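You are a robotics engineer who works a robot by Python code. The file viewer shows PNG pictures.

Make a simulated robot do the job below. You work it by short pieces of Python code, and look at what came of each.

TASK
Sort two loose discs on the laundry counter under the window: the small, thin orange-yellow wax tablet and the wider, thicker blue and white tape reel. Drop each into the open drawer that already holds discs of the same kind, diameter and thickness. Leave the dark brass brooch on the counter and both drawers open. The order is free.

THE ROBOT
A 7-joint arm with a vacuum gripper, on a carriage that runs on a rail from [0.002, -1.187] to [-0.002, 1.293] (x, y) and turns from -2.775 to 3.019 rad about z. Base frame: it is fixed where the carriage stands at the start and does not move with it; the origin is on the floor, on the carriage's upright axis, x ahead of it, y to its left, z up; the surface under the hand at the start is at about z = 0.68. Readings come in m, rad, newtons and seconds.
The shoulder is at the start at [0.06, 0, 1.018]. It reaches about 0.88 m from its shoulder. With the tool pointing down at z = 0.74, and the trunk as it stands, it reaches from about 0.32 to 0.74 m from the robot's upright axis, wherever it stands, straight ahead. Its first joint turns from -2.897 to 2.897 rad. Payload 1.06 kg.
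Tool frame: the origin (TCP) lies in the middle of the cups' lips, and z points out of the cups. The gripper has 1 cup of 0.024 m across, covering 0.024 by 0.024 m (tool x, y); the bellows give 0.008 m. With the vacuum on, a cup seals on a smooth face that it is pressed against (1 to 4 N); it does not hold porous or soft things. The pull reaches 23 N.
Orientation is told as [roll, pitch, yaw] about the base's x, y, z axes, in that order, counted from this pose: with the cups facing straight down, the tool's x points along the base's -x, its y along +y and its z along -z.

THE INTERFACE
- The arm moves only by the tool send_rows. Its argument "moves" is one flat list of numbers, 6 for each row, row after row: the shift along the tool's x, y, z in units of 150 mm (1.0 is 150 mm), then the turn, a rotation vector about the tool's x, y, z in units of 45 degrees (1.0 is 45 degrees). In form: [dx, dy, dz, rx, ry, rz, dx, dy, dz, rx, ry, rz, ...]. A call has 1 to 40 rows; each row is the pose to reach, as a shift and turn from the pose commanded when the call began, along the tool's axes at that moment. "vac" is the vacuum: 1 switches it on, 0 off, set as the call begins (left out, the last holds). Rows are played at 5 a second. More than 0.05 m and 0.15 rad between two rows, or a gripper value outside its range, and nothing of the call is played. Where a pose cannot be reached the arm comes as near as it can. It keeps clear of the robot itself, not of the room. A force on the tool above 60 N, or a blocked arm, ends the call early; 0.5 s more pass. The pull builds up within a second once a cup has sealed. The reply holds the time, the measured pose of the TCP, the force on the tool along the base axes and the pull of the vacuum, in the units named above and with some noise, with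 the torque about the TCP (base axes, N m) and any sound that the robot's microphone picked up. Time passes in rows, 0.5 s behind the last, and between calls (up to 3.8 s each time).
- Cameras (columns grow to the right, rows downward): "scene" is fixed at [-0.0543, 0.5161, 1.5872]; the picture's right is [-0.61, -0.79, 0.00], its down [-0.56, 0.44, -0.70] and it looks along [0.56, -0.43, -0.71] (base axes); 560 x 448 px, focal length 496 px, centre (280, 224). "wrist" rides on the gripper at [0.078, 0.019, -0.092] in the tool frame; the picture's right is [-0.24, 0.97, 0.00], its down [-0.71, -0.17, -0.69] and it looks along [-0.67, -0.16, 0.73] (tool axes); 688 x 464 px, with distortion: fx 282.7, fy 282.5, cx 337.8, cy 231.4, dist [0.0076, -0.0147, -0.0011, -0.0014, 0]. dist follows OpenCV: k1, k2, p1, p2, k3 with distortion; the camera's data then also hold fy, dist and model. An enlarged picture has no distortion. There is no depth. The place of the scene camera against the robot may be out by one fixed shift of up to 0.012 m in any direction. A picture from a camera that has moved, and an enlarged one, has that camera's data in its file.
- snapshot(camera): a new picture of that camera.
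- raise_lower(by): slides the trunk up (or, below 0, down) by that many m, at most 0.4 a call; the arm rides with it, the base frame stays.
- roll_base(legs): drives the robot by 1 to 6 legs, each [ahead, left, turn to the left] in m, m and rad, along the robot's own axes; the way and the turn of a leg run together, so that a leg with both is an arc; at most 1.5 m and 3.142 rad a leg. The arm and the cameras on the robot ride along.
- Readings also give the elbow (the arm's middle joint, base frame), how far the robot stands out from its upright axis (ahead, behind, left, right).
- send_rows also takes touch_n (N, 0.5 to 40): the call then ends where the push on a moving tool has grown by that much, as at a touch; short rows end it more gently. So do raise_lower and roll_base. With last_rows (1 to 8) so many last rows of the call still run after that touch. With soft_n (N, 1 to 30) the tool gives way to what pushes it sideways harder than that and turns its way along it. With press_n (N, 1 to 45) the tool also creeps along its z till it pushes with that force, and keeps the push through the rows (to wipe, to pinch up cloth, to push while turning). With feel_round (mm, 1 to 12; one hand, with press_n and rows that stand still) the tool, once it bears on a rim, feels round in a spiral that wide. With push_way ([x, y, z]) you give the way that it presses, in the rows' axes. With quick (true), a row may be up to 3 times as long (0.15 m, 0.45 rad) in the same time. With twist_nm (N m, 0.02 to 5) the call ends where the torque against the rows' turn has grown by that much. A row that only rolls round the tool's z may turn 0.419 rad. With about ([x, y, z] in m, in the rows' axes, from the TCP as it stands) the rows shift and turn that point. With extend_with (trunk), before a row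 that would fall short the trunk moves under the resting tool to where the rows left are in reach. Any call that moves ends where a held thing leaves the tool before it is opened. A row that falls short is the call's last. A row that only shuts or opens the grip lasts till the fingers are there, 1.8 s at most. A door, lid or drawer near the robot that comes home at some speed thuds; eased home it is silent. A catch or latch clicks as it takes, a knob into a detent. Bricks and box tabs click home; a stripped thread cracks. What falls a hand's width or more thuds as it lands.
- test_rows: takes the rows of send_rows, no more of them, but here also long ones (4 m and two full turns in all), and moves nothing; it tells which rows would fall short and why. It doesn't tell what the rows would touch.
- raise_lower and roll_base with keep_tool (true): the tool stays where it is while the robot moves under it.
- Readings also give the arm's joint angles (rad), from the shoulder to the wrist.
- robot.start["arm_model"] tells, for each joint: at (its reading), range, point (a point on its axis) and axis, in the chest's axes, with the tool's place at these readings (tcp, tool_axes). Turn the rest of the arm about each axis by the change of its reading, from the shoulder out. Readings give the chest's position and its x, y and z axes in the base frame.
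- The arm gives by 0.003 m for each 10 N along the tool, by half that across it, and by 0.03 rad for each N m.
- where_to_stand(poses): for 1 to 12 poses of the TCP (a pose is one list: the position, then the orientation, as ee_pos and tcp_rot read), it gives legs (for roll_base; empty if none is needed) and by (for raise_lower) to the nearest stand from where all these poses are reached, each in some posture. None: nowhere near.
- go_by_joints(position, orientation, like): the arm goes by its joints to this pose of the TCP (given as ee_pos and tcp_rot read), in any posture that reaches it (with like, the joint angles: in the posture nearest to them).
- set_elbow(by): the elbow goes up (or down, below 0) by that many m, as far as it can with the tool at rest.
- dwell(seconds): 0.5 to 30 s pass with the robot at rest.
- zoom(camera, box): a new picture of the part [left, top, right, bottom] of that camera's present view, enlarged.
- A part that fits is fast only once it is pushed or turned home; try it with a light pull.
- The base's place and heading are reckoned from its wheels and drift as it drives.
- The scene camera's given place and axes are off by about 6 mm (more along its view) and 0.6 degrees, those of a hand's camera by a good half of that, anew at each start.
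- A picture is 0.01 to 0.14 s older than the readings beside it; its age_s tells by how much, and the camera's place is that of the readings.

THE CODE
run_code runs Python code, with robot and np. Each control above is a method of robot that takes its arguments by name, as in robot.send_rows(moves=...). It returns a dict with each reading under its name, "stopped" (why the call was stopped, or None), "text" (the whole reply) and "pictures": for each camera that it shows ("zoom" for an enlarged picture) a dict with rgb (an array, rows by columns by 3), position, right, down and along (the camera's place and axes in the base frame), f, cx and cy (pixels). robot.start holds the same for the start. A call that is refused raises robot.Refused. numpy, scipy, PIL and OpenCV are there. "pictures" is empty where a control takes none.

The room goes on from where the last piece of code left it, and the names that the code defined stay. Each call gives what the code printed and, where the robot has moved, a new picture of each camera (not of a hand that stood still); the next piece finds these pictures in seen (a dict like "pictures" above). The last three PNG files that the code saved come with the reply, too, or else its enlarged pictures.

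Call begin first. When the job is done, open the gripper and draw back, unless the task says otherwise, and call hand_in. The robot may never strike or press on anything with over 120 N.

Request:
begin()

```text
The code runs in /workdir/runs/start0.
time: 0.0
ee_pos: [0.4011, -0.2175, 1.0738]
tcp_rot: [0.0, -0.001, 0.001]
force: [-0.1, 0.6, 0.1]
torque: [0.0, 0.0, 0.03]
pull: 0.1
joint angles: [0.457, 0.079, -0.117, 1.81, 0.01, 1.253, -0.578]
elbow: [0.1135, -0.0313, 1.3461]
trunk travel left (down, up): [-0.425, 0.165]
robot x, y, heading: [0.0016, -0.001, 0.0]
stands out: [0.454, 0.223, 1.503, 1.397]
chest position: [0.0003, 0.0004, 1.0178]
chest axes: [[1.0, 0.0, 0.0], [0.0, 1.0, 0.0], [0.0, 0.0, 1.0]]
at 0 s; pictures: scene, wrist
```

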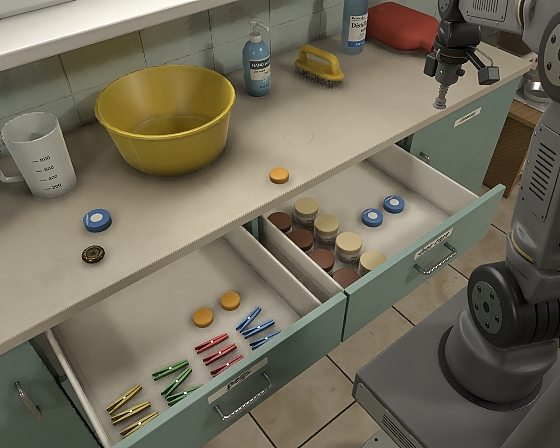

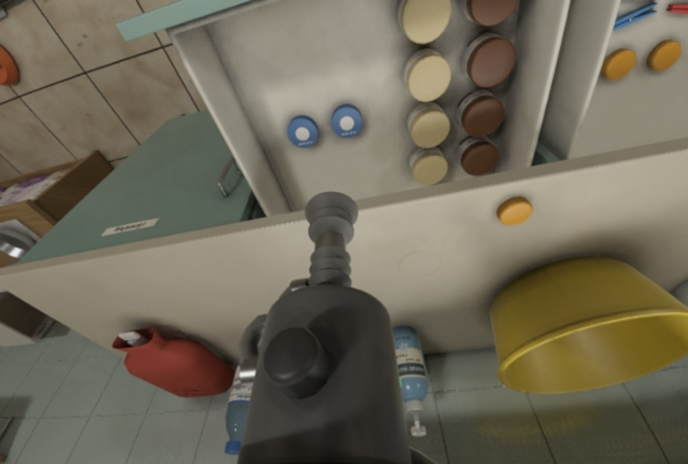

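```python
import numpy as np, cv2
from PIL import Image
s=robot.start
print({k:v for k,v in s.items() if k not in('pictures','text')})
for k,p in s['pictures'].items():
    print(k,{a:b for a,b in p.items() if a!='rgb'})
z=robot.zoom(camera='scene',box=[50,150,330,374])
z=robot.zoom(camera='scene',box=[240,130,520,354])
z=robot.zoom(camera='scene',box=[50,180,150,280])
```

```text
{'stopped': None, 'time': 0.0, 'ee_pos': [0.4011, -0.2175, 1.0738], 'tcp_rot': [0.0, -0.001, 0.001], 'force': [-0.1, 0.6, 0.1], 'torque': [0.0, 0.0, 0.03], 'pull': 0.1, 'joint angles': [0.457, 0.079, -0.117, 1.81, 0.01, 1.253, -0.578], 'elbow': [0.1135, -0.0313, 1.3461], 'trunk travel left (down, up)': [-0.425, 0.165], 'robot x, y, heading': [0.0016, -0.001, 0.0], 'stands out': [0.454, 0.223, 1.503, 1.397], 'chest position': [0.0003, 0.0004, 1.0178], 'chest axes': [[1.0, 0.0, 0.0], [0.0, 1.0, 0.0], [0.0, 0.0, 1.0]], 'arm_model': {'at': [0.45675, 0.07889, -0.11746, 1.81043, 0.00977, 1.25262, -0.57683], 'range': [[-2.86234, 2.86234], [-1.46608, 2.05949], [-2.56563, 2.56563], [0.03491, 2.56563], [-2.86234, 2.86234], [-2.00713, 2.00713], [-3.00197, 3.00197]], 'point': [[0.06, 0.0, -0.1637], [0.06, 0.0, 0.0], [0.067, -0.0035, 0.0991], [0.1144, -0.0316, 0.3274], [0.2129, -0.0952, 0.3278], [0.4011, -0.2177, 0.2538], [0.4011, -0.2177, 0.1838]], 'axis': [[0.0, 0.0, -1.0], [0.441, 0.8975, 0.0], [0.0708, -0.0348, 0.9969], [0.5428, 0.8398, -0.0092], [0.7961, -0.518, -0.3128], [0.5454, 0.8382, 0.0], [0.0, 0.0, -1.0]], 'slides': [False, False, False, False, False, False, False], 'tcp': [0.4011, -0.2177, 0.0558], 'tool_axes': [[-1.0, 0.0, 0.0], [0.0, 1.0, 0.0], [0.0, 0.0, -1.0]]}}
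scene {'position': array([-0.0543,  0.5161,  1.5872]), 'right': array([-0.6137, -0.7895,  0.    ]), 'down': array([-0.561 ,  0.4361, -0.7037]), 'along': array([ 0.5556, -0.4318, -0.7105]), 'f': 495.9, 'cx': 280.0, 'cy': 224.0, 'age_s': 0.109}
wrist {'position': array([ 0.322 , -0.2   ,  1.1644]), 'right': array([ 2.362e-01,  9.717e-01, -5.000e-04]), 'down': array([ 0.7083, -0.1718,  0.6847]), 'along': array([ 0.6652, -0.1621, -0.7288]), 'f': 282.7, 'cx': 337.8, 'cy': 231.4, 'fy': 282.5, 'dist': array([ 0.0076, -0.0147, -0.0011, -0.0014,  0.    ]), 'model': 'radial', 'age_s': 0.026}
at 0 s; pictures: 002_zoom.png, 003_zoom.png, 004_zoom.png
```

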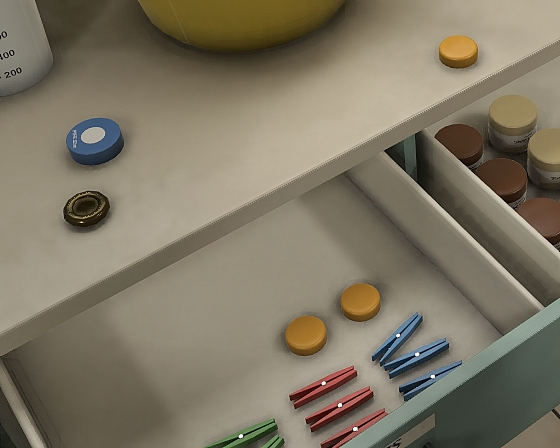

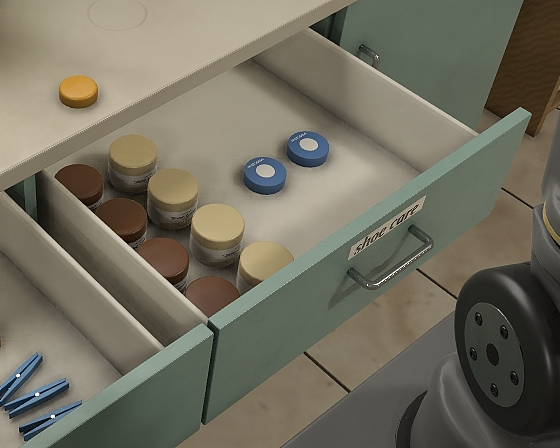

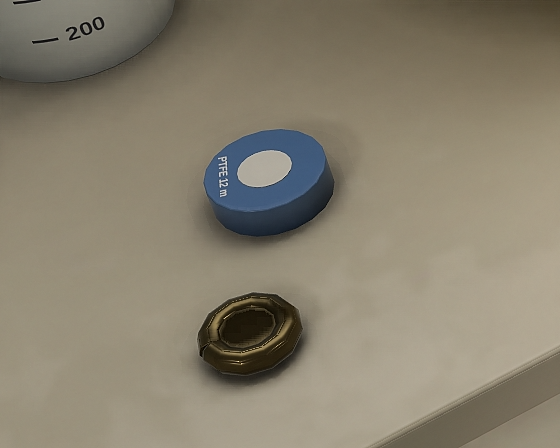

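```python
def ray(p,u,v):
    if 'dist' in p and p.get('dist') is not None:
        K=np.array([[p['f'],0,p['cx']],[0,p.get('fy',p['f']),p['cy']],[0,0,1]])
        x,y=cv2.undistortPoints(np.array([[[u,v]]],float),K,np.array(p['dist'],float))[0,0]
    else:
        x=(u-p['cx'])/p['f']; y=(v-p['cy'])/p.get('fy',p['f'])
    d=x*np.array(p['right'])+y*np.array(p['down'])+np.array(p['along'])
    return np.array(p['position'],float),d/np.linalg.norm(d)
def onz(p,u,v,z):
    o,d=ray(p,u,v); return o+d*(z-o[2])/d[2]
def tri(rays):
    A=np.zeros((3,3));b=np.zeros(3)
    for o,d in rays:
        M=np.eye(3)-np.outer(d,d);A+=M;b+=M@o
    X=np.linalg.solve(A,b)
    return X,[float(np.linalg.norm((np.eye(3)-np.outer(d,d))@(X-o))) for o,d in rays]
def proj(p,X):
    d=np.array(X)-p['position']
    c=np.array([d@p['right'],d@p['down'],d@p['along']])
    if 'dist' in p and p.get('dist') is not None:
        K=np.array([[p['f'],0,p['cx']],[0,p.get('fy',p['f']),p['cy']],[0,0,1]])
        return cv2.projectPoints(c[None],np.zeros(3),np.zeros(3),K,np.array(p['dist'],float))[0][0,0]
    return np.array([p['cx']+p['f']*c[0]/c[2],p['cy']+p['f']*c[1]/c[2]])
np.set_printoptions(precision=4,suppress=True)
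S0=s['pictures']['scene'];W0=s['pictures']['wrist']
for n,a,b in [('tablet',(279.2,174),(515,211)),('reelA',(372.3,215.5),(347,122)),('reelB',(394,202.5),(302.5,132)),('tabA',(230.2,299),(619,65)),('tabB',(203,316),(665,56)),('ring',(298,137),(420,264))]:
    print(n,tri([ray(S0,*a),ray(W0,*b)]))
z=robot.zoom(camera='wrist',box=[440,140,600,260])
z=robot.zoom(camera='wrist',box=[250,70,410,190])
z=robot.zoom(camera='wrist',box=[540,0,688,110])
```

```text
tablet (array([ 0.6299, -0.0178,  0.8618]), [0.00813372820799371, 0.008133728207993704])
reelA (array([ 0.5135, -0.2287,  0.6998]), [0.004657483071420906, 0.0046574830714209625])
reelB (array([ 0.5102, -0.3045,  0.7048]), [0.004527933894541101, 0.00452793389454112])
tabA (array([0.5316, 0.1977, 0.6796]), [0.004736058148373298, 0.004736058148373008])
tabB (array([0.532 , 0.2692, 0.6778]), [0.004247893645794186, 0.0042478936457944075])
ring (array([ 0.7271, -0.1513,  0.8511]), [0.007375590303251329, 0.007375590303251314])
at 0 s; pictures: 005_zoom.png, 006_zoom.png, 007_zoom.png
```

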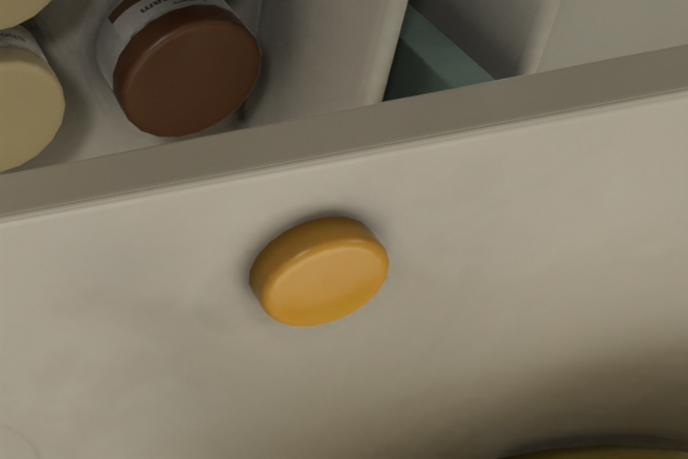

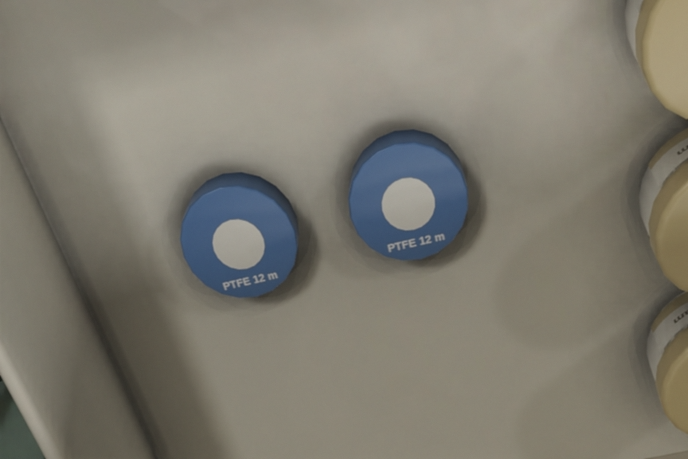

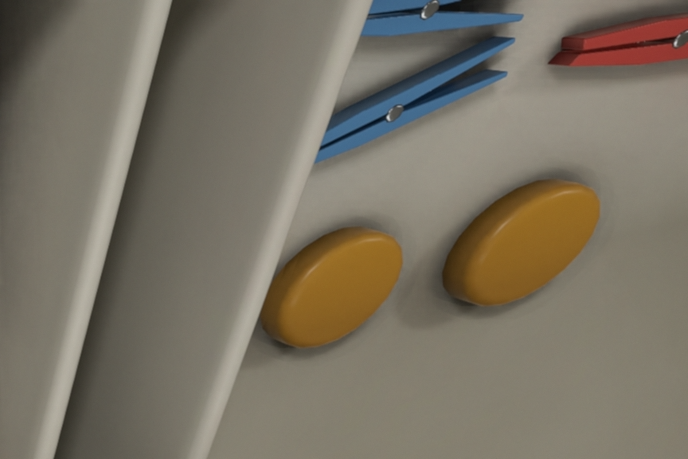

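```python
from scipy.spatial.transform import Rotation as Rot
R0=np.diag([-1.,1,-1])
def Rof(rpy): return Rot.from_euler('xyz',rpy).as_matrix()@R0
for n,a,z in [('reel',(96.5,217),.865),('brooch',(93,253),.855),('tablet',(279.2,174),.862),('bowl base front',(165,175),.85),('bowl rim l',(95,105),.97),('bowl rim r',(236,95),.97),('bowl rim front',(170,137),.97),('jug',(52,190),.85),('edge1',(0,345),.85),('edge2',(270,199),.85),('edge3',(530,66),.85),
  ('Lfront top a',(345,293),.80),('Lfront top b',(120,440),.80),('Rfront top',(503,186),.80),('L side',(243,228),.78),('Rside',(262,218),.78),('Rside2',(394,146),.78),('Lside2',(47,333),.78)]:
    print(n,onz(S0,*a,z))
for n,a,b in [('R front corner',(503,185),(116,25)),]:
    print(n,tri([ray(S0,*a),ray(W0,*b)]))
print(robot.where_to_stand(poses=[[0.63,-0.018,0.86,0,0,0],[0.63,-0.018,1.0,0,0,0],[0.48,0.25,0.70,0,0,0],[0.48,0.25,1.0,0,0,0]])['text'])
print(robot.where_to_stand(poses=[[0.68,0.4,0.86,0,0,0],[0.68,0.4,1.0,0,0,0],[0.45,-0.25,0.70,0,0,0],[0.45,-0.25,1.0,0,0,0]])['text'])
```

```text
reel [0.7607 0.3658 0.865 ]
brooch [0.6804 0.4103 0.855 ]
tablet [ 0.641  -0.0219  0.862 ]
bowl base front [0.8122 0.1805 0.85  ]
bowl rim l [0.9931 0.2404 0.97  ]
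bowl rim r [ 0.8303 -0.04    0.97  ]
bowl rim front [0.7764 0.1658 0.97  ]
jug [0.9211 0.4062 0.85  ]
edge1 [0.5852 0.6167 0.85  ]
edge2 [0.5969 0.0379 0.85  ]
edge3 [ 0.5899 -0.9525  0.85  ]
Lfront top a [0.3324 0.0539 0.8   ]
Lfront top b [0.3399 0.5261 0.8   ]
Rfront top [ 0.3325 -0.4673  0.8   ]
L side [0.6184 0.0998 0.78  ]
Rside [0.618  0.0465 0.78  ]
Rside2 [ 0.6223 -0.4015  0.78  ]
Lside2 [0.618  0.5488 0.78  ]
R front corner (array([ 0.3105, -0.4058,  0.8504]), [0.001404529894375557, 0.001404529894375467])
legs: []
by: 0.1
legs: None
by: None
at 0 s; pictures: scene, wrist
```

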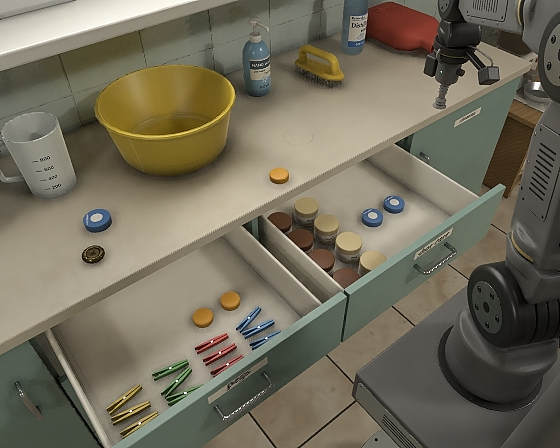

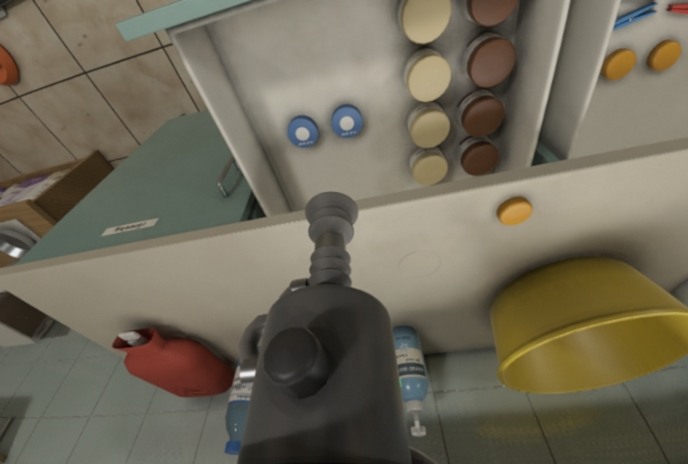

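```python
state={'r':s}
def upd(r):
    state['r']=r; return r
def pose():
    r=state['r']; return np.array(r['ee_pos']),Rof(r['tcp_rot'])
def rows_to(P,rpy=(0,0,0),step=0.03,astep=0.1,n=None,frm=None):
    p,R=pose() if frm is None else frm
    d=R.T@(np.array(P)-p); rv=Rot.from_matrix(R.T@Rof(rpy)).as_rotvec()
    if n is None: n=int(max(1,np.ceil(np.linalg.norm(d)/step),np.ceil(np.linalg.norm(rv)/astep)))
    out=[]
    for i in range(1,n+1):
        out+=list(d*i/n/0.15)+list(rv*i/n/(np.pi/4))
    return [float(x) for x in out]
def brief(r):
    print({k:r.get(k) for k in ('stopped','time','ee_pos','tcp_rot','force','pull','joint angles','elbow','robot x, y, heading','trunk travel left (down, up)')})
    for k in r:
        if 'sound' in k or 'heard' in k: print(k,r[k])
def go(P,rpy=(0,0,0),step=0.03,astep=0.1,**kw):
    r=upd(robot.send_rows(moves=rows_to(P,rpy,step,astep),**kw)); brief(r); return r
def test(P,rpy=(0,0,0)):
    print(P,robot.test_rows(moves=rows_to(P,rpy))['text'])
test([0.60,-0.018,1.05]);test([0.63,-0.018,1.0]);test([0.63,-0.018,0.86]);test([0.48,0.25,1.0])
for x in (0.73,0.74,0.75,0.76,0.77):
    print(x,robot.where_to_stand(poses=[[x,0.365,0.865,0,0,0],[x,0.365,0.90,0,0,0]])['text'])
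```

```text
[0.6, -0.018, 1.05] every row is in reach
[0.63, -0.018, 1.0] every row is in reach
[0.63, -0.018, 0.86] every row is in reach
[0.48, 0.25, 1.0] every row is in reach
0.73 legs: None
by: None
0.74 legs: None
by: None
0.75 legs: None
by: None
0.76 legs: None
by: None
0.77 legs: None
by: None
at 0 s; pictures: scene, wrist
```

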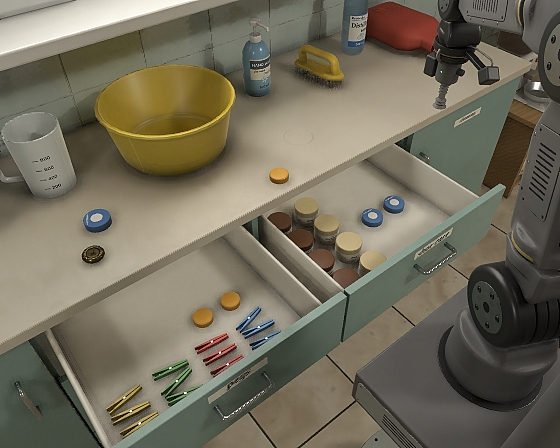

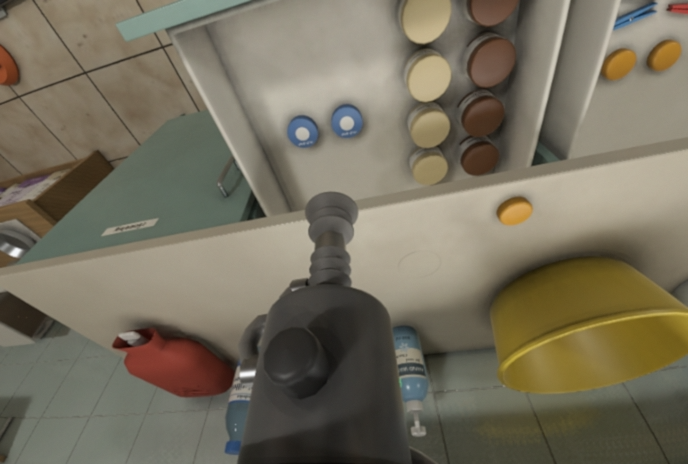

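```python
for x in (0.70,0.72,0.73,0.74,0.75,0.76,0.77):
    test([x,0.0,0.865])
am=s['arm_model']
def fk(q):
    T=np.eye(4)
    for i in range(7):
        a=np.array(am['axis'][i]);a/=np.linalg.norm(a);p=np.array(am['point'][i])
        R=Rot.from_rotvec(a*(q[i]-am['at'][i])).as_matrix()
        M=np.eye(4);M[:3,:3]=R;M[:3,3]=p-R@p
        T=T@M
    return T[:3,:3]@np.array(am['tcp'])+T[:3,3],T[:3,:3]@np.array(am['tool_axes']).T
P=np.array(am['point'])
print([np.linalg.norm(P[i]-P[j]) for i,j in((1,3),(3,5),(5,6))],np.linalg.norm(P[5]-am['tcp']))
for e in np.arange(0.04,1,0.1):
    q=[0,0,0,e,0,0,0]
    T=np.eye(4)
    for i in range(5):
        a=np.array(am['axis'][i]);a/=np.linalg.norm(a);p=P[i]
        R=Rot.from_rotvec(a*(q[i]-am['at'][i])).as_matrix()
        M=np.eye(4);M[:3,:3]=R;M[:3,3]=p-R@p
        T=T@M
    w=T[:3,:3]@P[5]+T[:3,3]
    print(round(e,2),np.linalg.norm(w-P[1]))
```

```text
[0.7, 0.0, 0.865] every row is in reach
[0.72, 0.0, 0.865] every row is in reach
[0.73, 0.0, 0.865] every row is in reach
[0.74, 0.0, 0.865] every row is in reach
[0.75, 0.0, 0.865] would fall short: row 16 (row 16: the arm is stretched; short by 0.01 m and 0.0 rad; no clear posture reaches the last pose from here; it does with the tool turned by [0.367, -0.367, 0.0] rad about the base axes; with extend_with the robot looks for a place from which the rows are in reach)
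[0.76, 0.0, 0.865] would fall short: row 16 (row 16: the arm is stretched; short by 0.024 m and 0.0 rad; no clear posture reaches the last pose from here; it does with the tool turned by [0.367, -0.367, 0.0] rad about the base axes; with extend_with the robot looks for a place from which the rows are in reach)
[0.77, 0.0, 0.865] would fall short: row 15, 16 (row 15: the arm is stretched; short by 0.009 m and 0.0 rad; no clear posture reaches the last pose from here; it does with the tool turned by [0.0, -0.524, 0.0] rad about the base axes; with extend_with the robot looks for a place from which the rows are in reach)
[np.float64(0.3333896819039246), np.float64(0.3496384704233789), np.float64(0.07000000000000003)] 0.198
0.04 0.6803516257222763
0.14 0.6825197516040178
0.24 0.6829829025814863
0.34 0.681739919045119
0.44 0.6787939131144921
0.54 0.6741522610070314
0.64 0.6678265849589761
0.74 0.6598327247640033
0.84 0.650190699034771
0.94 0.6389246563355279
at 0 s; pictures: scene, wrist
```

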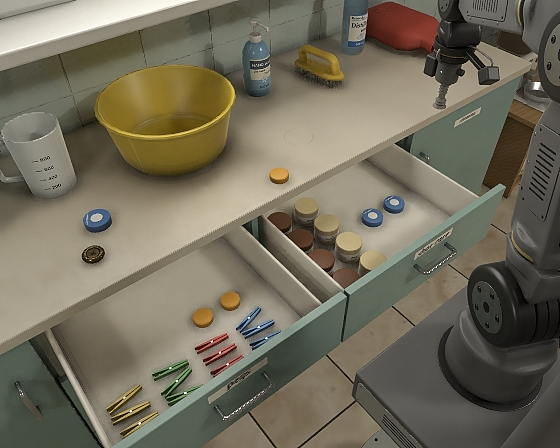

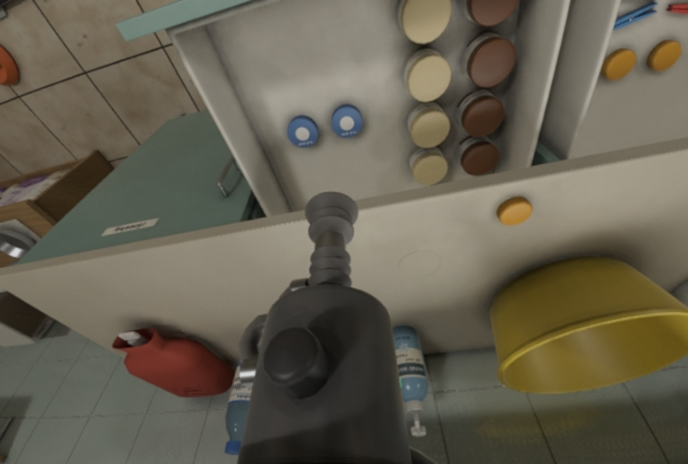

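```python
r=go([0.56,-0.018,1.02])
W1=robot.snapshot(camera='wrist')['pictures']['wrist']
print(r['text'])
print(proj(W1,[0.63,-0.018,0.862]))
```

```text
{'stopped': None, 'time': 2.2, 'ee_pos': [0.5599, -0.0192, 1.02], 'tcp_rot': [-0.002, 0.001, 0.001], 'force': [-0.1, 0.1, 0.3], 'pull': 0.2, 'joint angles': [0.096, 0.398, 0.079, 1.541, -0.035, 1.204, -0.012], 'elbow': [0.2246, -0.0124, 1.3088], 'robot x, y, heading': [0.0016, -0.001, 0.0], 'trunk travel left (down, up)': [-0.425, 0.165]}
time: 2.2
ee_pos: [0.5599, -0.0192, 1.02]
tcp_rot: [-0.002, 0.001, 0.001]
force: [-0.1, 0.1, 0.3]
torque: [0.0, -0.01, 0.0]
pull: 0.2
joint angles: [0.096, 0.398, 0.079, 1.541, -0.035, 1.204, -0.012]
elbow: [0.2246, -0.0124, 1.3088]
joints allow a turn about the tool's z of: [3.665, -3.665]
trunk travel left (down, up): [-0.425, 0.165]
robot x, y, heading: [0.0016, -0.001, 0.0]
stands out: [0.6, 0.223, 1.503, 1.397]
chest position: [0.0001, 0.0003, 1.0178]
chest axes: [[1.0, 0.0, 0.0002], [0.0, 1.0, 0.0001], [-0.0002, -0.0001, 1.0]]
[355.6045 165.9604]
at 2 s; pictures: scene, wrist
```

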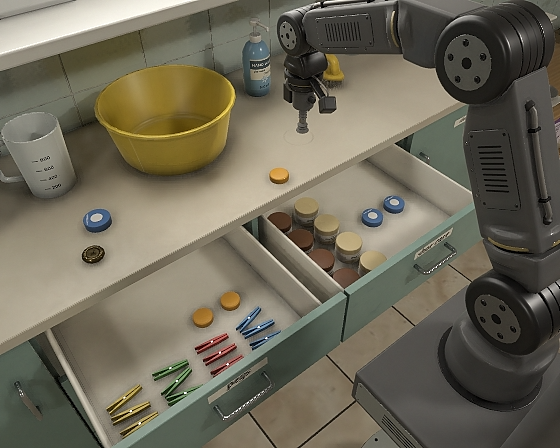

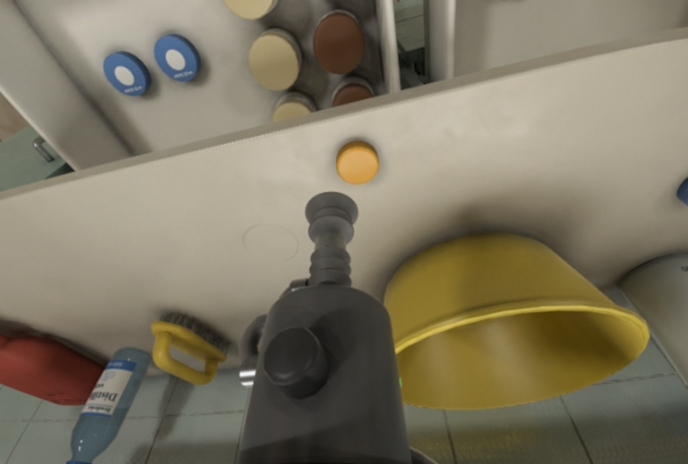

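```python
def zoomat(X,half=40,cam='wrist',p=None):
    if p is None: p=robot.snapshot(camera=cam)['pictures'][cam]
    u,v=proj(p,X)
    H,Wd=p['rgb'].shape[:2]
    hx=half*Wd/H
    box=[int(max(0,u-hx)),int(max(0,v-half)),int(min(Wd,u+hx)),int(min(H,v+half))]
    return robot.zoom(camera=cam,box=box)['pictures']['zoom']
T=[0.63,-0.018,0.862]
Z1=zoomat(T)
go([0.62,-0.018,0.95])
Z2=zoomat(T,55)
go([0.60,-0.07,0.93])
Z3=zoomat(T,55)
for Z in (Z1,Z2,Z3): print({a:b for a,b in Z.items() if a!='rgb'},Z['rgb'].shape)
```

```text
{'stopped': None, 'time': 3.5, 'ee_pos': [0.6196, -0.0157, 0.9505], 'tcp_rot': [0.0, -0.001, 0.001], 'force': [0.4, 0.2, 0.0], 'pull': 0.0, 'joint angles': [0.077, 0.648, 0.072, 1.358, -0.047, 1.14, 0.002], 'elbow': [0.289, -0.0147, 1.2591], 'robot x, y, heading': [0.0016, -0.001, 0.0], 'trunk travel left (down, up)': [-0.425, 0.165]}
{'stopped': None, 'time': 4.5, 'ee_pos': [0.6003, -0.0713, 0.9304], 'tcp_rot': [0.0, -0.001, 0.003], 'force': [1.0, -1.2, 0.3], 'pull': 0.1, 'joint angles': [0.173, 0.623, 0.059, 1.461, -0.038, 1.059, -0.106], 'elbow': [0.28, -0.0358, 1.2648], 'robot x, y, heading': [0.0016, -0.001, 0.0], 'trunk travel left (down, up)': [-0.425, 0.165]}
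{'position': array([ 0.4838, -0.0009,  1.1131]), 'right': array([ 0.235 ,  0.972 , -0.0004]), 'down': array([ 0.7083, -0.171 ,  0.6849]), 'along': array([ 0.6656, -0.1613, -0.7287]), 'f': 1623.1, 'cx': 245.1, 'cy': 610.3, 'age_s': 0.038} (459, 688, 3)
{'position': array([0.5411, 0.002 , 1.0421]), 'right': array([0.2339, 0.9723, 0.0017]), 'down': array([ 0.7096, -0.1719,  0.6833]), 'along': array([ 0.6646, -0.1586, -0.7302]), 'f': 1179.8, 'cx': 340.6, 'cy': 576.7, 'age_s': 0.045} (459, 688, 3)
{'position': array([ 0.5222, -0.0536,  1.0213]), 'right': array([ 0.2346,  0.9721, -0.    ]), 'down': array([ 0.7079, -0.1708,  0.6854]), 'along': array([ 0.6662, -0.1607, -0.7282]), 'f': 1176.9, 'cx': -42.9, 'cy': 484.8, 'age_s': 0.043} (459, 688, 3)
at 4 s; pictures: scene, wrist, 033_zoom.png, 036_zoom.png, 039_zoom.png
```

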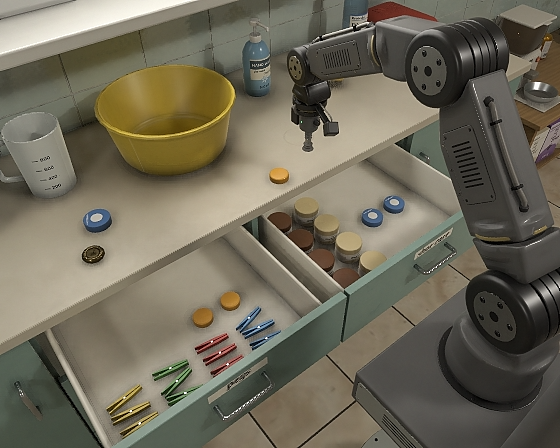

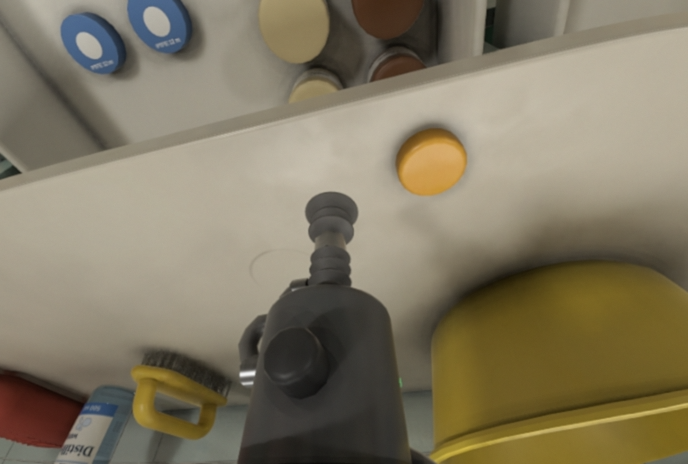

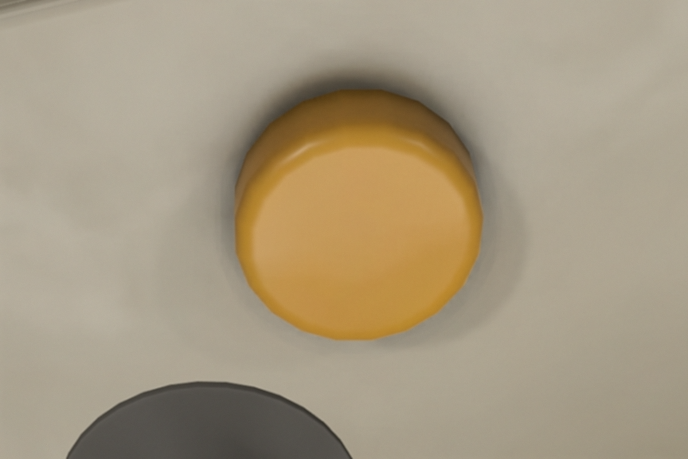

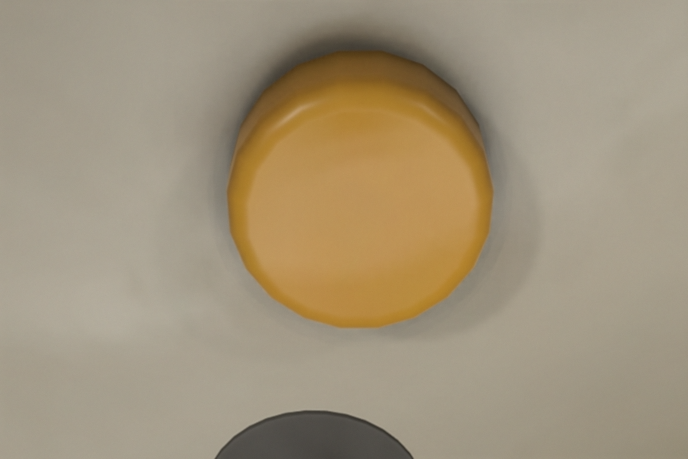

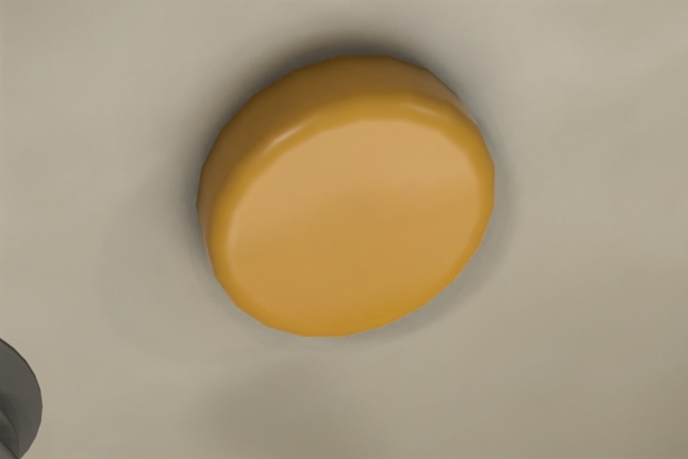

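```python
from scipy.optimize import least_squares
def mask_of(Z,kind,near=None):
    hsv=cv2.cvtColor(np.ascontiguousarray(Z['rgb']).astype(np.uint8),cv2.COLOR_RGB2HSV)
    h,sa,v=[hsv[...,i].astype(int) for i in range(3)]
    m=((h>8)&(h<28)&(sa>105)) if kind=='o' else ((h>95)&(h<120)&(sa>70))
    m=cv2.morphologyEx(m.astype(np.uint8),cv2.MORPH_OPEN,np.ones((3,3),np.uint8))
    cs,_=cv2.findContours(m,cv2.RETR_EXTERNAL,cv2.CHAIN_APPROX_NONE)
    cs=[c for c in cs if cv2.contourArea(c)>300]
    if near is None: c=max(cs,key=cv2.contourArea)
    else:
        u=proj(Z,near); c=min(cs,key=lambda c:np.linalg.norm(c[:,0].mean(0)-u))
    return c[:,0].astype(float)+0.5
ang=np.linspace(0,2*np.pi,48,endpoint=False);D=np.c_[np.cos(ang),np.sin(ang)]
th=np.linspace(0,2*np.pi,120,endpoint=False)
def projN(p,X):
    d=X-p['position'];c=np.c_[d@p['right'],d@p['down'],d@p['along']]
    return np.c_[p['cx']+p['f']*c[:,0]/c[:,2],p['cy']+p['f']*c[:,1]/c[:,2]]
def cyl(x,y,z,r,h):
    a=np.c_[x+r*np.cos(th),y+r*np.sin(th),np.full_like(th,z)];b=a.copy();b[:,2]-=h
    return np.r_[a,b]
def fitcyl(Zs,kind,X0,near=False):
    sup=[(mask_of(Z,kind,X0 if near else None)@D.T).max(0) for Z in Zs]
    def res(q): return np.concatenate([((projN(Z,cyl(*q))@D.T).max(0)-su)/Z['f']*1000 for Z,su in zip(Zs,sup)])
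    o=least_squares(res,list(X0)+[0.022,0.012],x_scale=0.01)
    return o.x,float(np.sqrt(np.mean(o.fun**2)))
print(fitcyl([Z1,Z2,Z3],'o',T))
print(fitcyl([Z1,Z3],'o',T),fitcyl([Z2,Z3],'o',T),fitcyl([Z1,Z2],'o',T))
```

```text
(array([ 0.6301, -0.0161,  0.8586,  0.022 ,  0.0114]), 4.68735250770383)
(array([ 0.6318, -0.0162,  0.8579,  0.022 ,  0.0121]), 2.699603133579208) (array([ 0.63  , -0.016 ,  0.8581,  0.022 ,  0.012 ]), 3.798655097368966) (array([ 0.6183, -0.0138,  0.8813,  0.0194,  0.0106]), 3.58223100144439)
at 4 s; pictures: none, as the robot has not moved
```

```python
go([0.50,0.10,1.0])
go([0.44,0.20,0.97])
TA=[0.525,0.197,0.69];TB=[0.525,0.268,0.69]
WL1=robot.snapshot(camera='wrist')['pictures']['wrist']
ZA1=zoomat((np.array(TA)+TB)/2,55,p=WL1)
go([0.50,0.33,0.97])
WL2=robot.snapshot(camera='wrist')['pictures']['wrist']
ZA2=zoomat((np.array(TA)+TB)/2,65,p=WL2)
Image.fromarray(WL1['rgb']).save('wl1.png')
Image.fromarray(ZA1['rgb']).save('za1.png')
Image.fromarray(ZA2['rgb']).save('za2.png')
print(fitcyl([ZA1,ZA2],'o',TA,True),fitcyl([ZA1,ZA2],'o',TB,True))
```

```text
{'stopped': None, 'time': 6.5, 'ee_pos': [0.503, 0.0996, 0.9993], 'tcp_rot': [0.003, 0.004, -0.009], 'force': [1.2, -0.6, -0.4], 'pull': 0.0, 'joint angles': [-0.103, 0.29, 0.14, 1.763, -0.04, 1.094, 0.264], 'elbow': [0.1928, 0.0183, 1.3252], 'robot x, y, heading': [0.0016, -0.001, 0.0], 'trunk travel left (down, up)': [-0.425, 0.165]}
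{'stopped': None, 'time': 8.0, 'ee_pos': [0.4378, 0.2011, 0.9695], 'tcp_rot': [0.002, 0.001, 0.002], 'force': [0.3, 0.0, -0.3], 'pull': 0.1, 'joint angles': [-0.293, 0.258, 0.222, 1.909, -0.068, 0.983, 0.543], 'elbow': [0.172, 0.0438, 1.3281], 'robot x, y, heading': [0.0016, -0.001, 0.0], 'trunk travel left (down, up)': [-0.425, 0.165]}
{'stopped': None, 'time': 9.5, 'ee_pos': [0.5012, 0.3289, 0.9686], 'tcp_rot': [0.002, 0.002, 0.002], 'force': [-0.1, 1.1, 0.4], 'pull': 0.0, 'joint angles': [-0.483, 0.607, 0.234, 1.384, -0.145, 1.169, 0.731], 'elbow': [0.2516, 0.1094, 1.2716], 'robot x, y, heading': [0.0016, -0.001, 0.0], 'trunk travel left (down, up)': [-0.425, 0.165]}
(array([0.5285, 0.1994, 0.6819, 0.0216, 0.0114]), 2.3732783915003) (array([0.5284, 0.2691, 0.6824, 0.0215, 0.0116]), 2.441364853887411)
at 9 s; pictures: scene, wrist, wl1.png, za1.png, za2.png
```

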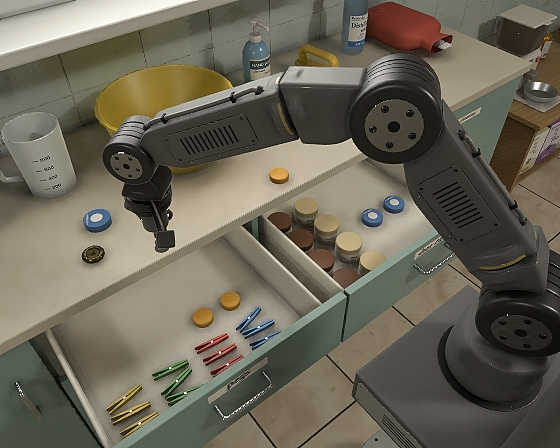

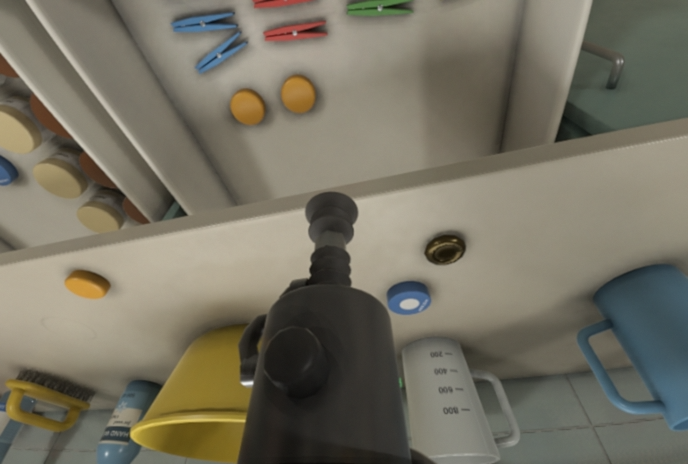

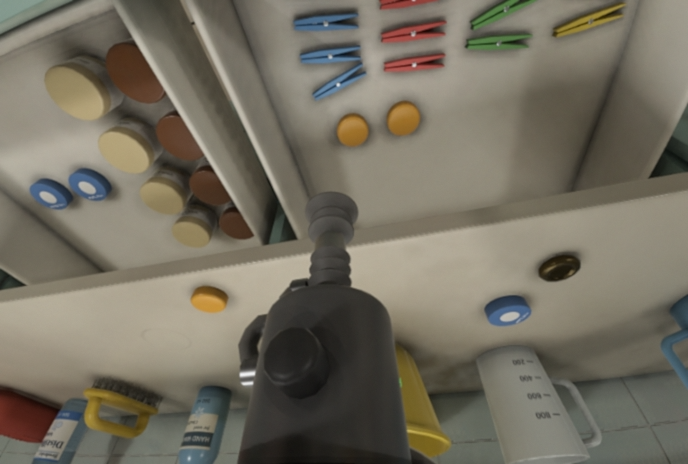

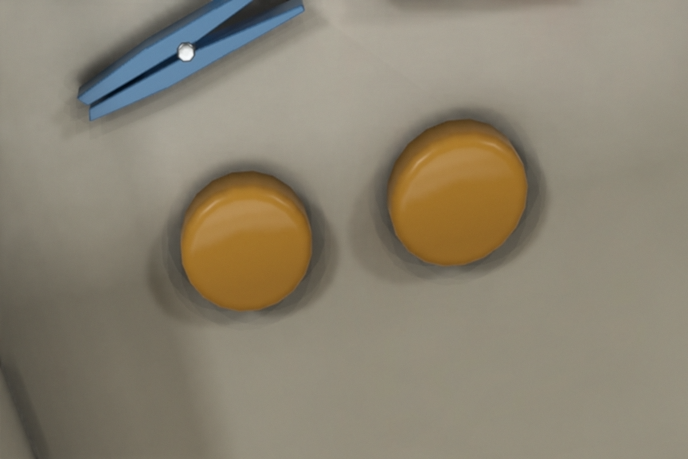

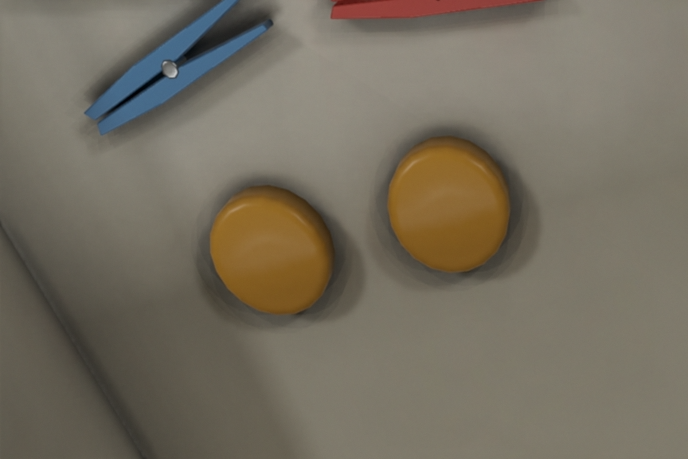

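```python
for n,a in [('green l',(466,45)),('green r',(528,43)),('red l',(384,67)),('red r',(444,63)),('yel l',(555,35)),('blue',(315,97))]:
    print(n,onz(WL1,*a,0.675))
for a in [(100,281),(400,236),(600,205)]: print('edge top',onz(WL1,*a,0.848))
for a in [(100,245),(450,174),(600,152)]: print('edge top',onz(WL2,*a,0.848))
print('reel',tri([ray(WL1,510,316),ray(WL2,409,303)]))
print('brooch',tri([ray(WL1,560,268),ray(WL2,445,250)]))
print('tablet',tri([ray(WL1,209,301),ray(WL2,87,286)]))
print('L wall bottom',onz(WL2,508,100,0.67),onz(WL2,200,140,0.67))
```

```text
green l [0.459  0.3475 0.675 ]
green r [0.473  0.4177 0.675 ]
red l [0.4598 0.2524 0.675 ]
red r [0.4721 0.3229 0.675 ]
yel l [0.4714 0.4467 0.675 ]
blue [0.4734 0.1616 0.675 ]
edge top [ 0.5668 -0.1312  0.848 ]
edge top [0.5749 0.234  0.848 ]
edge top [0.5785 0.4234 0.848 ]
edge top [0.5787 0.0439 0.848 ]
edge top [0.5744 0.4093 0.848 ]
edge top [0.5814 0.5291 0.848 ]
reel (array([0.7381, 0.3605, 0.8667]), [0.0006567920058986389, 0.0006567920058985001])
brooch (array([0.6597, 0.4044, 0.8577]), [0.0011363805570301661, 0.0011363805570302847])
tablet (array([ 0.628 , -0.0158,  0.8562]), [0.001045633263967701, 0.0010456332639675507])
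L wall bottom [0.6016 0.5336 0.67  ] [0.5575 0.1075 0.67  ]
at 9 s; pictures: none, as the robot has not moved
```

```python
go([0.55,0.05,0.98])
go([0.630,-0.016,0.95])
go([0.630,-0.016,0.89],step=0.015)
upd(robot.dwell(seconds=0.5));brief(state['r'])
Z4=zoomat([0.63,-0.016,0.86],75)
print(fitcyl([Z1,Z3],'o',T))
p,R=pose()
print('TCP in image',proj(Z4,p),'below TCP',proj(Z4,[p[0],p[1],0.859]))
```

```text
{'stopped': None, 'time': 11.9, 'ee_pos': [0.5481, 0.0476, 0.9851], 'tcp_rot': [-0.001, -0.009, 0.003], 'force': [-0.9, 0.3, -0.4], 'pull': 0.1, 'joint angles': [0.002, 0.401, 0.127, 1.651, -0.059, 1.086, 0.14], 'elbow': [0.2232, 0.0017, 1.3076], 'robot x, y, heading': [0.0016, -0.001, 0.0], 'trunk travel left (down, up)': [-0.425, 0.165]}
{'stopped': None, 'time': 13.2, 'ee_pos': [0.6303, -0.012, 0.9497], 'tcp_rot': [-0.005, 0.004, -0.004], 'force': [-1.3, -0.1, -0.3], 'pull': 0.0, 'joint angles': [0.079, 0.686, 0.094, 1.293, -0.07, 1.169, 0.024], 'elbow': [0.297, -0.0142, 1.2476], 'robot x, y, heading': [0.0016, -0.001, 0.0], 'trunk travel left (down, up)': [-0.425, 0.165]}
{'stopped': None, 'time': 14.4, 'ee_pos': [0.63, -0.0171, 0.8888], 'tcp_rot': [-0.001, 0.0, -0.003], 'force': [-1.0, -0.3, 0.7], 'pull': 0.0, 'joint angles': [0.087, 0.752, 0.089, 1.361, -0.07, 1.031, 0.016], 'elbow': [0.3131, -0.0204, 1.237], 'robot x, y, heading': [0.0016, -0.001, 0.0], 'trunk travel left (down, up)': [-0.425, 0.165]}
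{'stopped': None, 'time': 14.9, 'ee_pos': [0.63, -0.0169, 0.8883], 'tcp_rot': [-0.001, 0.0, -0.003], 'force': [0.6, 0.5, 0.1], 'pull': 0.2, 'joint angles': [0.087, 0.752, 0.089, 1.361, -0.07, 1.031, 0.016], 'elbow': [0.3131, -0.0204, 1.237], 'robot x, y, heading': [0.0016, -0.001, 0.0], 'trunk travel left (down, up)': [-0.425, 0.165]}
(array([ 0.6318, -0.0162,  0.8579,  0.022 ,  0.0121]), 2.699603133579208)
TCP in image [340.5768 342.9588] below TCP [339.3297 228.7035]
at 15 s; pictures: scene, wrist, 054_zoom.png
```

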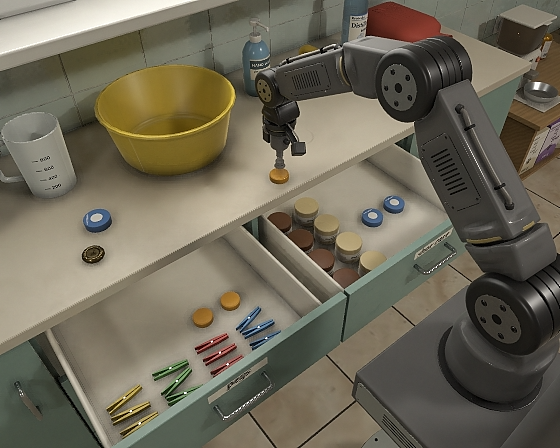

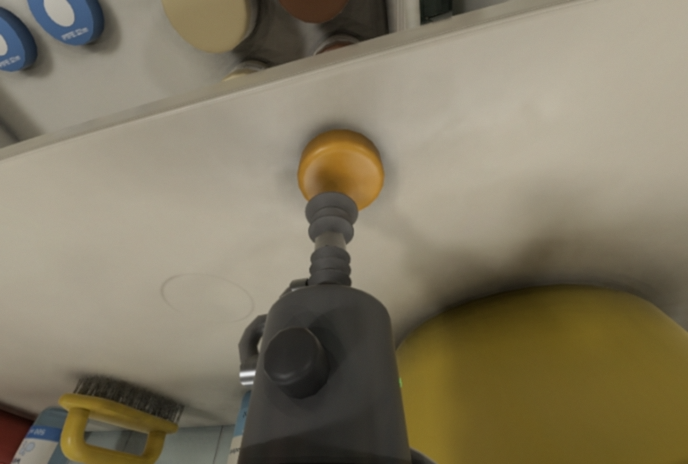

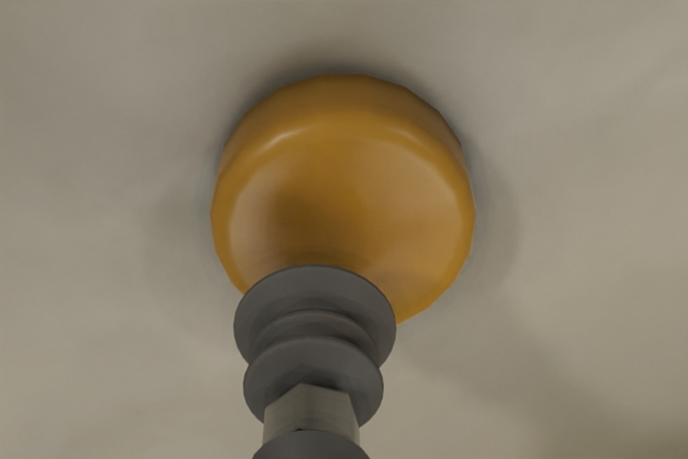

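```python
def go(P,rpy=(0,0,0),step=0.03,astep=0.1,settle=2,**kw):
    m=rows_to(P,rpy,step,astep); m=m+m[-6:]*settle
    r=upd(robot.send_rows(moves=m,**kw)); brief(r); return r
go([0.633,-0.013,0.872],step=0.01)
Z5=zoomat([0.63,-0.016,0.86],75)
r=go([0.633,-0.013,0.850],step=0.002,settle=0,touch_n=2.5,vac=1)
print(r['text'])
r=upd(robot.dwell(seconds=1.0));brief(r)
Z6=zoomat([0.63,-0.016,0.86],75)
```

```text
{'stopped': None, 'time': 15.7, 'ee_pos': [0.6319, -0.0138, 0.8722], 'tcp_rot': [-0.001, 0.002, 0.006], 'force': [-0.6, -0.6, 1.3], 'pull': 0.1, 'joint angles': [0.101, 0.787, 0.122, 1.356, -0.101, 1.005, 0.033], 'elbow': [0.3199, -0.0243, 1.2256], 'robot x, y, heading': [0.0016, -0.001, 0.0], 'trunk travel left (down, up)': [-0.425, 0.165]}
{'stopped': "stopped in row 3: the force on the tool changed by as much as was asked; the commanded pose now lies on the row's line, as far along as the tool got", 'time': 16.8, 'ee_pos': [0.6324, -0.0131, 0.8709], 'tcp_rot': [0.001, 0.002, 0.006], 'force': [-0.4, 0.3, 0.7], 'pull': 22.9, 'joint angles': [0.101, 0.787, 0.12, 1.356, -0.099, 1.002, 0.033], 'elbow': [0.3199, -0.0243, 1.2256], 'robot x, y, heading': [0.0016, -0.001, 0.0], 'trunk travel left (down, up)': [-0.424, 0.166]}
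time: 16.8
ee_pos: [0.6324, -0.0131, 0.8709]
tcp_rot: [0.001, 0.002, 0.006]
force: [-0.4, 0.3, 0.7]
torque: [0.0, 0.01, -0.01]
pull: 22.9
joint angles: [0.101, 0.787, 0.12, 1.356, -0.099, 1.002, 0.033]
elbow: [0.3199, -0.0243, 1.2256]
joints allow a turn about the tool's z of: [3.491, -3.491]
trunk travel left (down, up): [-0.424, 0.166]
robot x, y, heading: [0.0016, -0.001, 0.0]
stands out: [0.677, 0.223, 1.503, 1.397]
chest position: [-0.0001, -0.0003, 1.0159]
chest axes: [[1.0, 0.0, 0.0], [0.0, 1.0, 0.0], [0.0, 0.0, 1.0]]
stopped in row 3: the force on the tool changed by as much as was asked; the commanded pose now lies on the row's line, as far along as the tool got
{'stopped': None, 'time': 17.8, 'ee_pos': [0.6324, -0.0132, 0.8712], 'tcp_rot': [0.001, 0.002, 0.006], 'force': [0.2, 0.9, -0.1], 'pull': 23.0, 'joint angles': [0.101, 0.787, 0.12, 1.356, -0.099, 1.004, 0.033], 'elbow': [0.3199, -0.0243, 1.2256], 'robot x, y, heading': [0.0016, -0.001, 0.0], 'trunk travel left (down, up)': [-0.424, 0.166]}
at 18 s; pictures: scene, wrist, 058_zoom.png, 062_zoom.png
```

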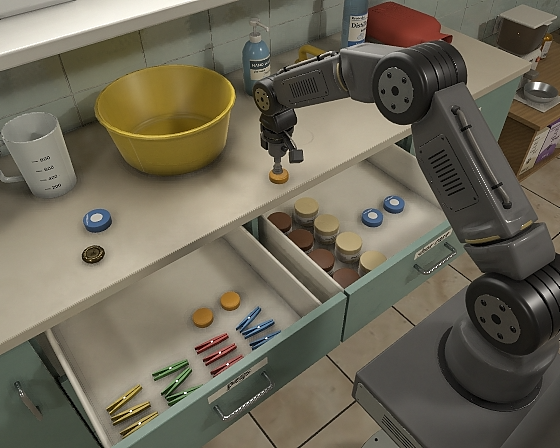

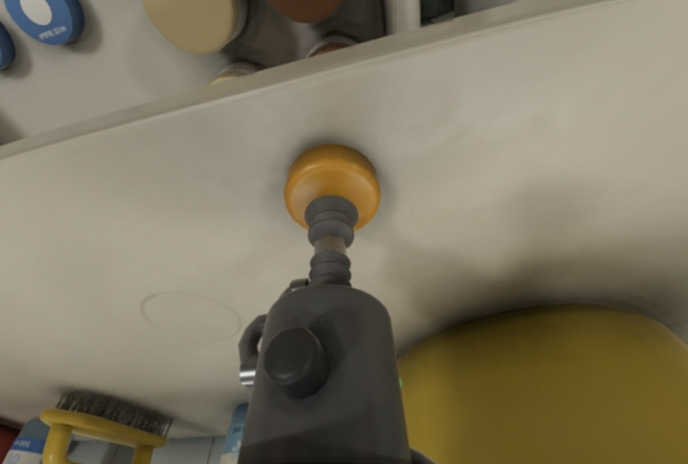

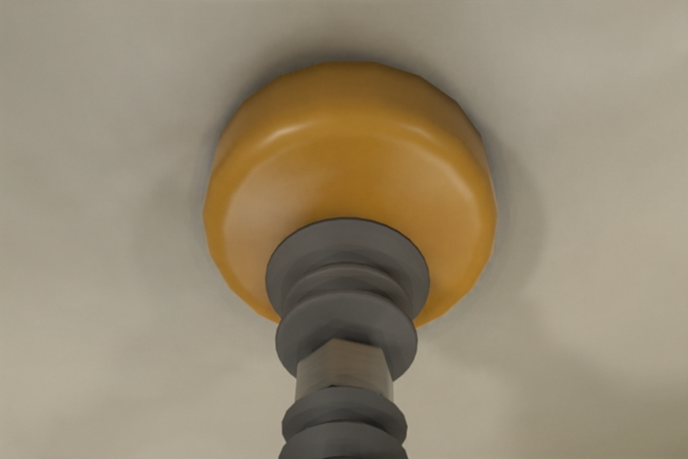

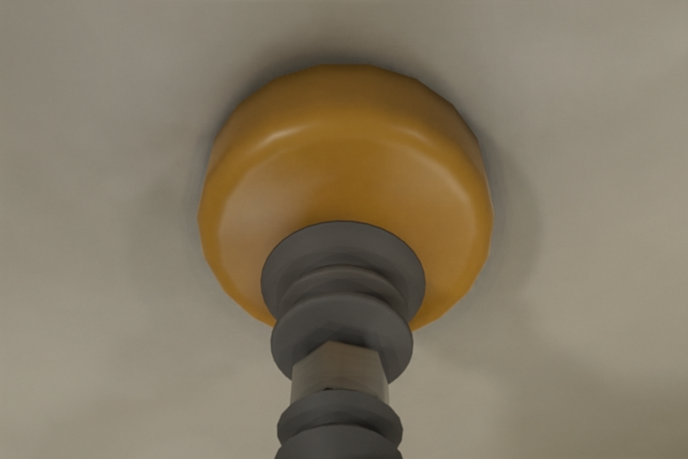

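```python
go([0.6324,-0.013,0.90],step=0.008)
go([0.62,-0.013,0.96],step=0.015)
p,R=pose()
Z7=zoomat(p-[0,0,0.01],75)
ZS=zoomat(p,30,cam='scene')
```

```text
{'stopped': None, 'time': 19.1, 'ee_pos': [0.6322, -0.0133, 0.8998], 'tcp_rot': [0.001, 0.0, -0.002], 'force': [-0.2, 0.4, -0.3], 'pull': 23.0, 'joint angles': [0.099, 0.744, 0.122, 1.346, -0.094, 1.058, 0.038], 'elbow': [0.3123, -0.0213, 1.2341], 'robot x, y, heading': [0.0016, -0.001, 0.0], 'trunk travel left (down, up)': [-0.424, 0.166]}
{'stopped': None, 'time': 20.6, 'ee_pos': [0.6199, -0.0134, 0.9607], 'tcp_rot': [0.002, 0.0, -0.002], 'force': [-0.1, -0.6, -0.5], 'pull': 22.5, 'joint angles': [0.108, 0.637, 0.126, 1.344, -0.08, 1.166, 0.03], 'elbow': [0.2828, -0.0189, 1.2605], 'robot x, y, heading': [0.0016, -0.001, 0.0], 'trunk travel left (down, up)': [-0.424, 0.166]}
at 21 s; pictures: scene, wrist, 067_zoom.png, 069_zoom.png
```

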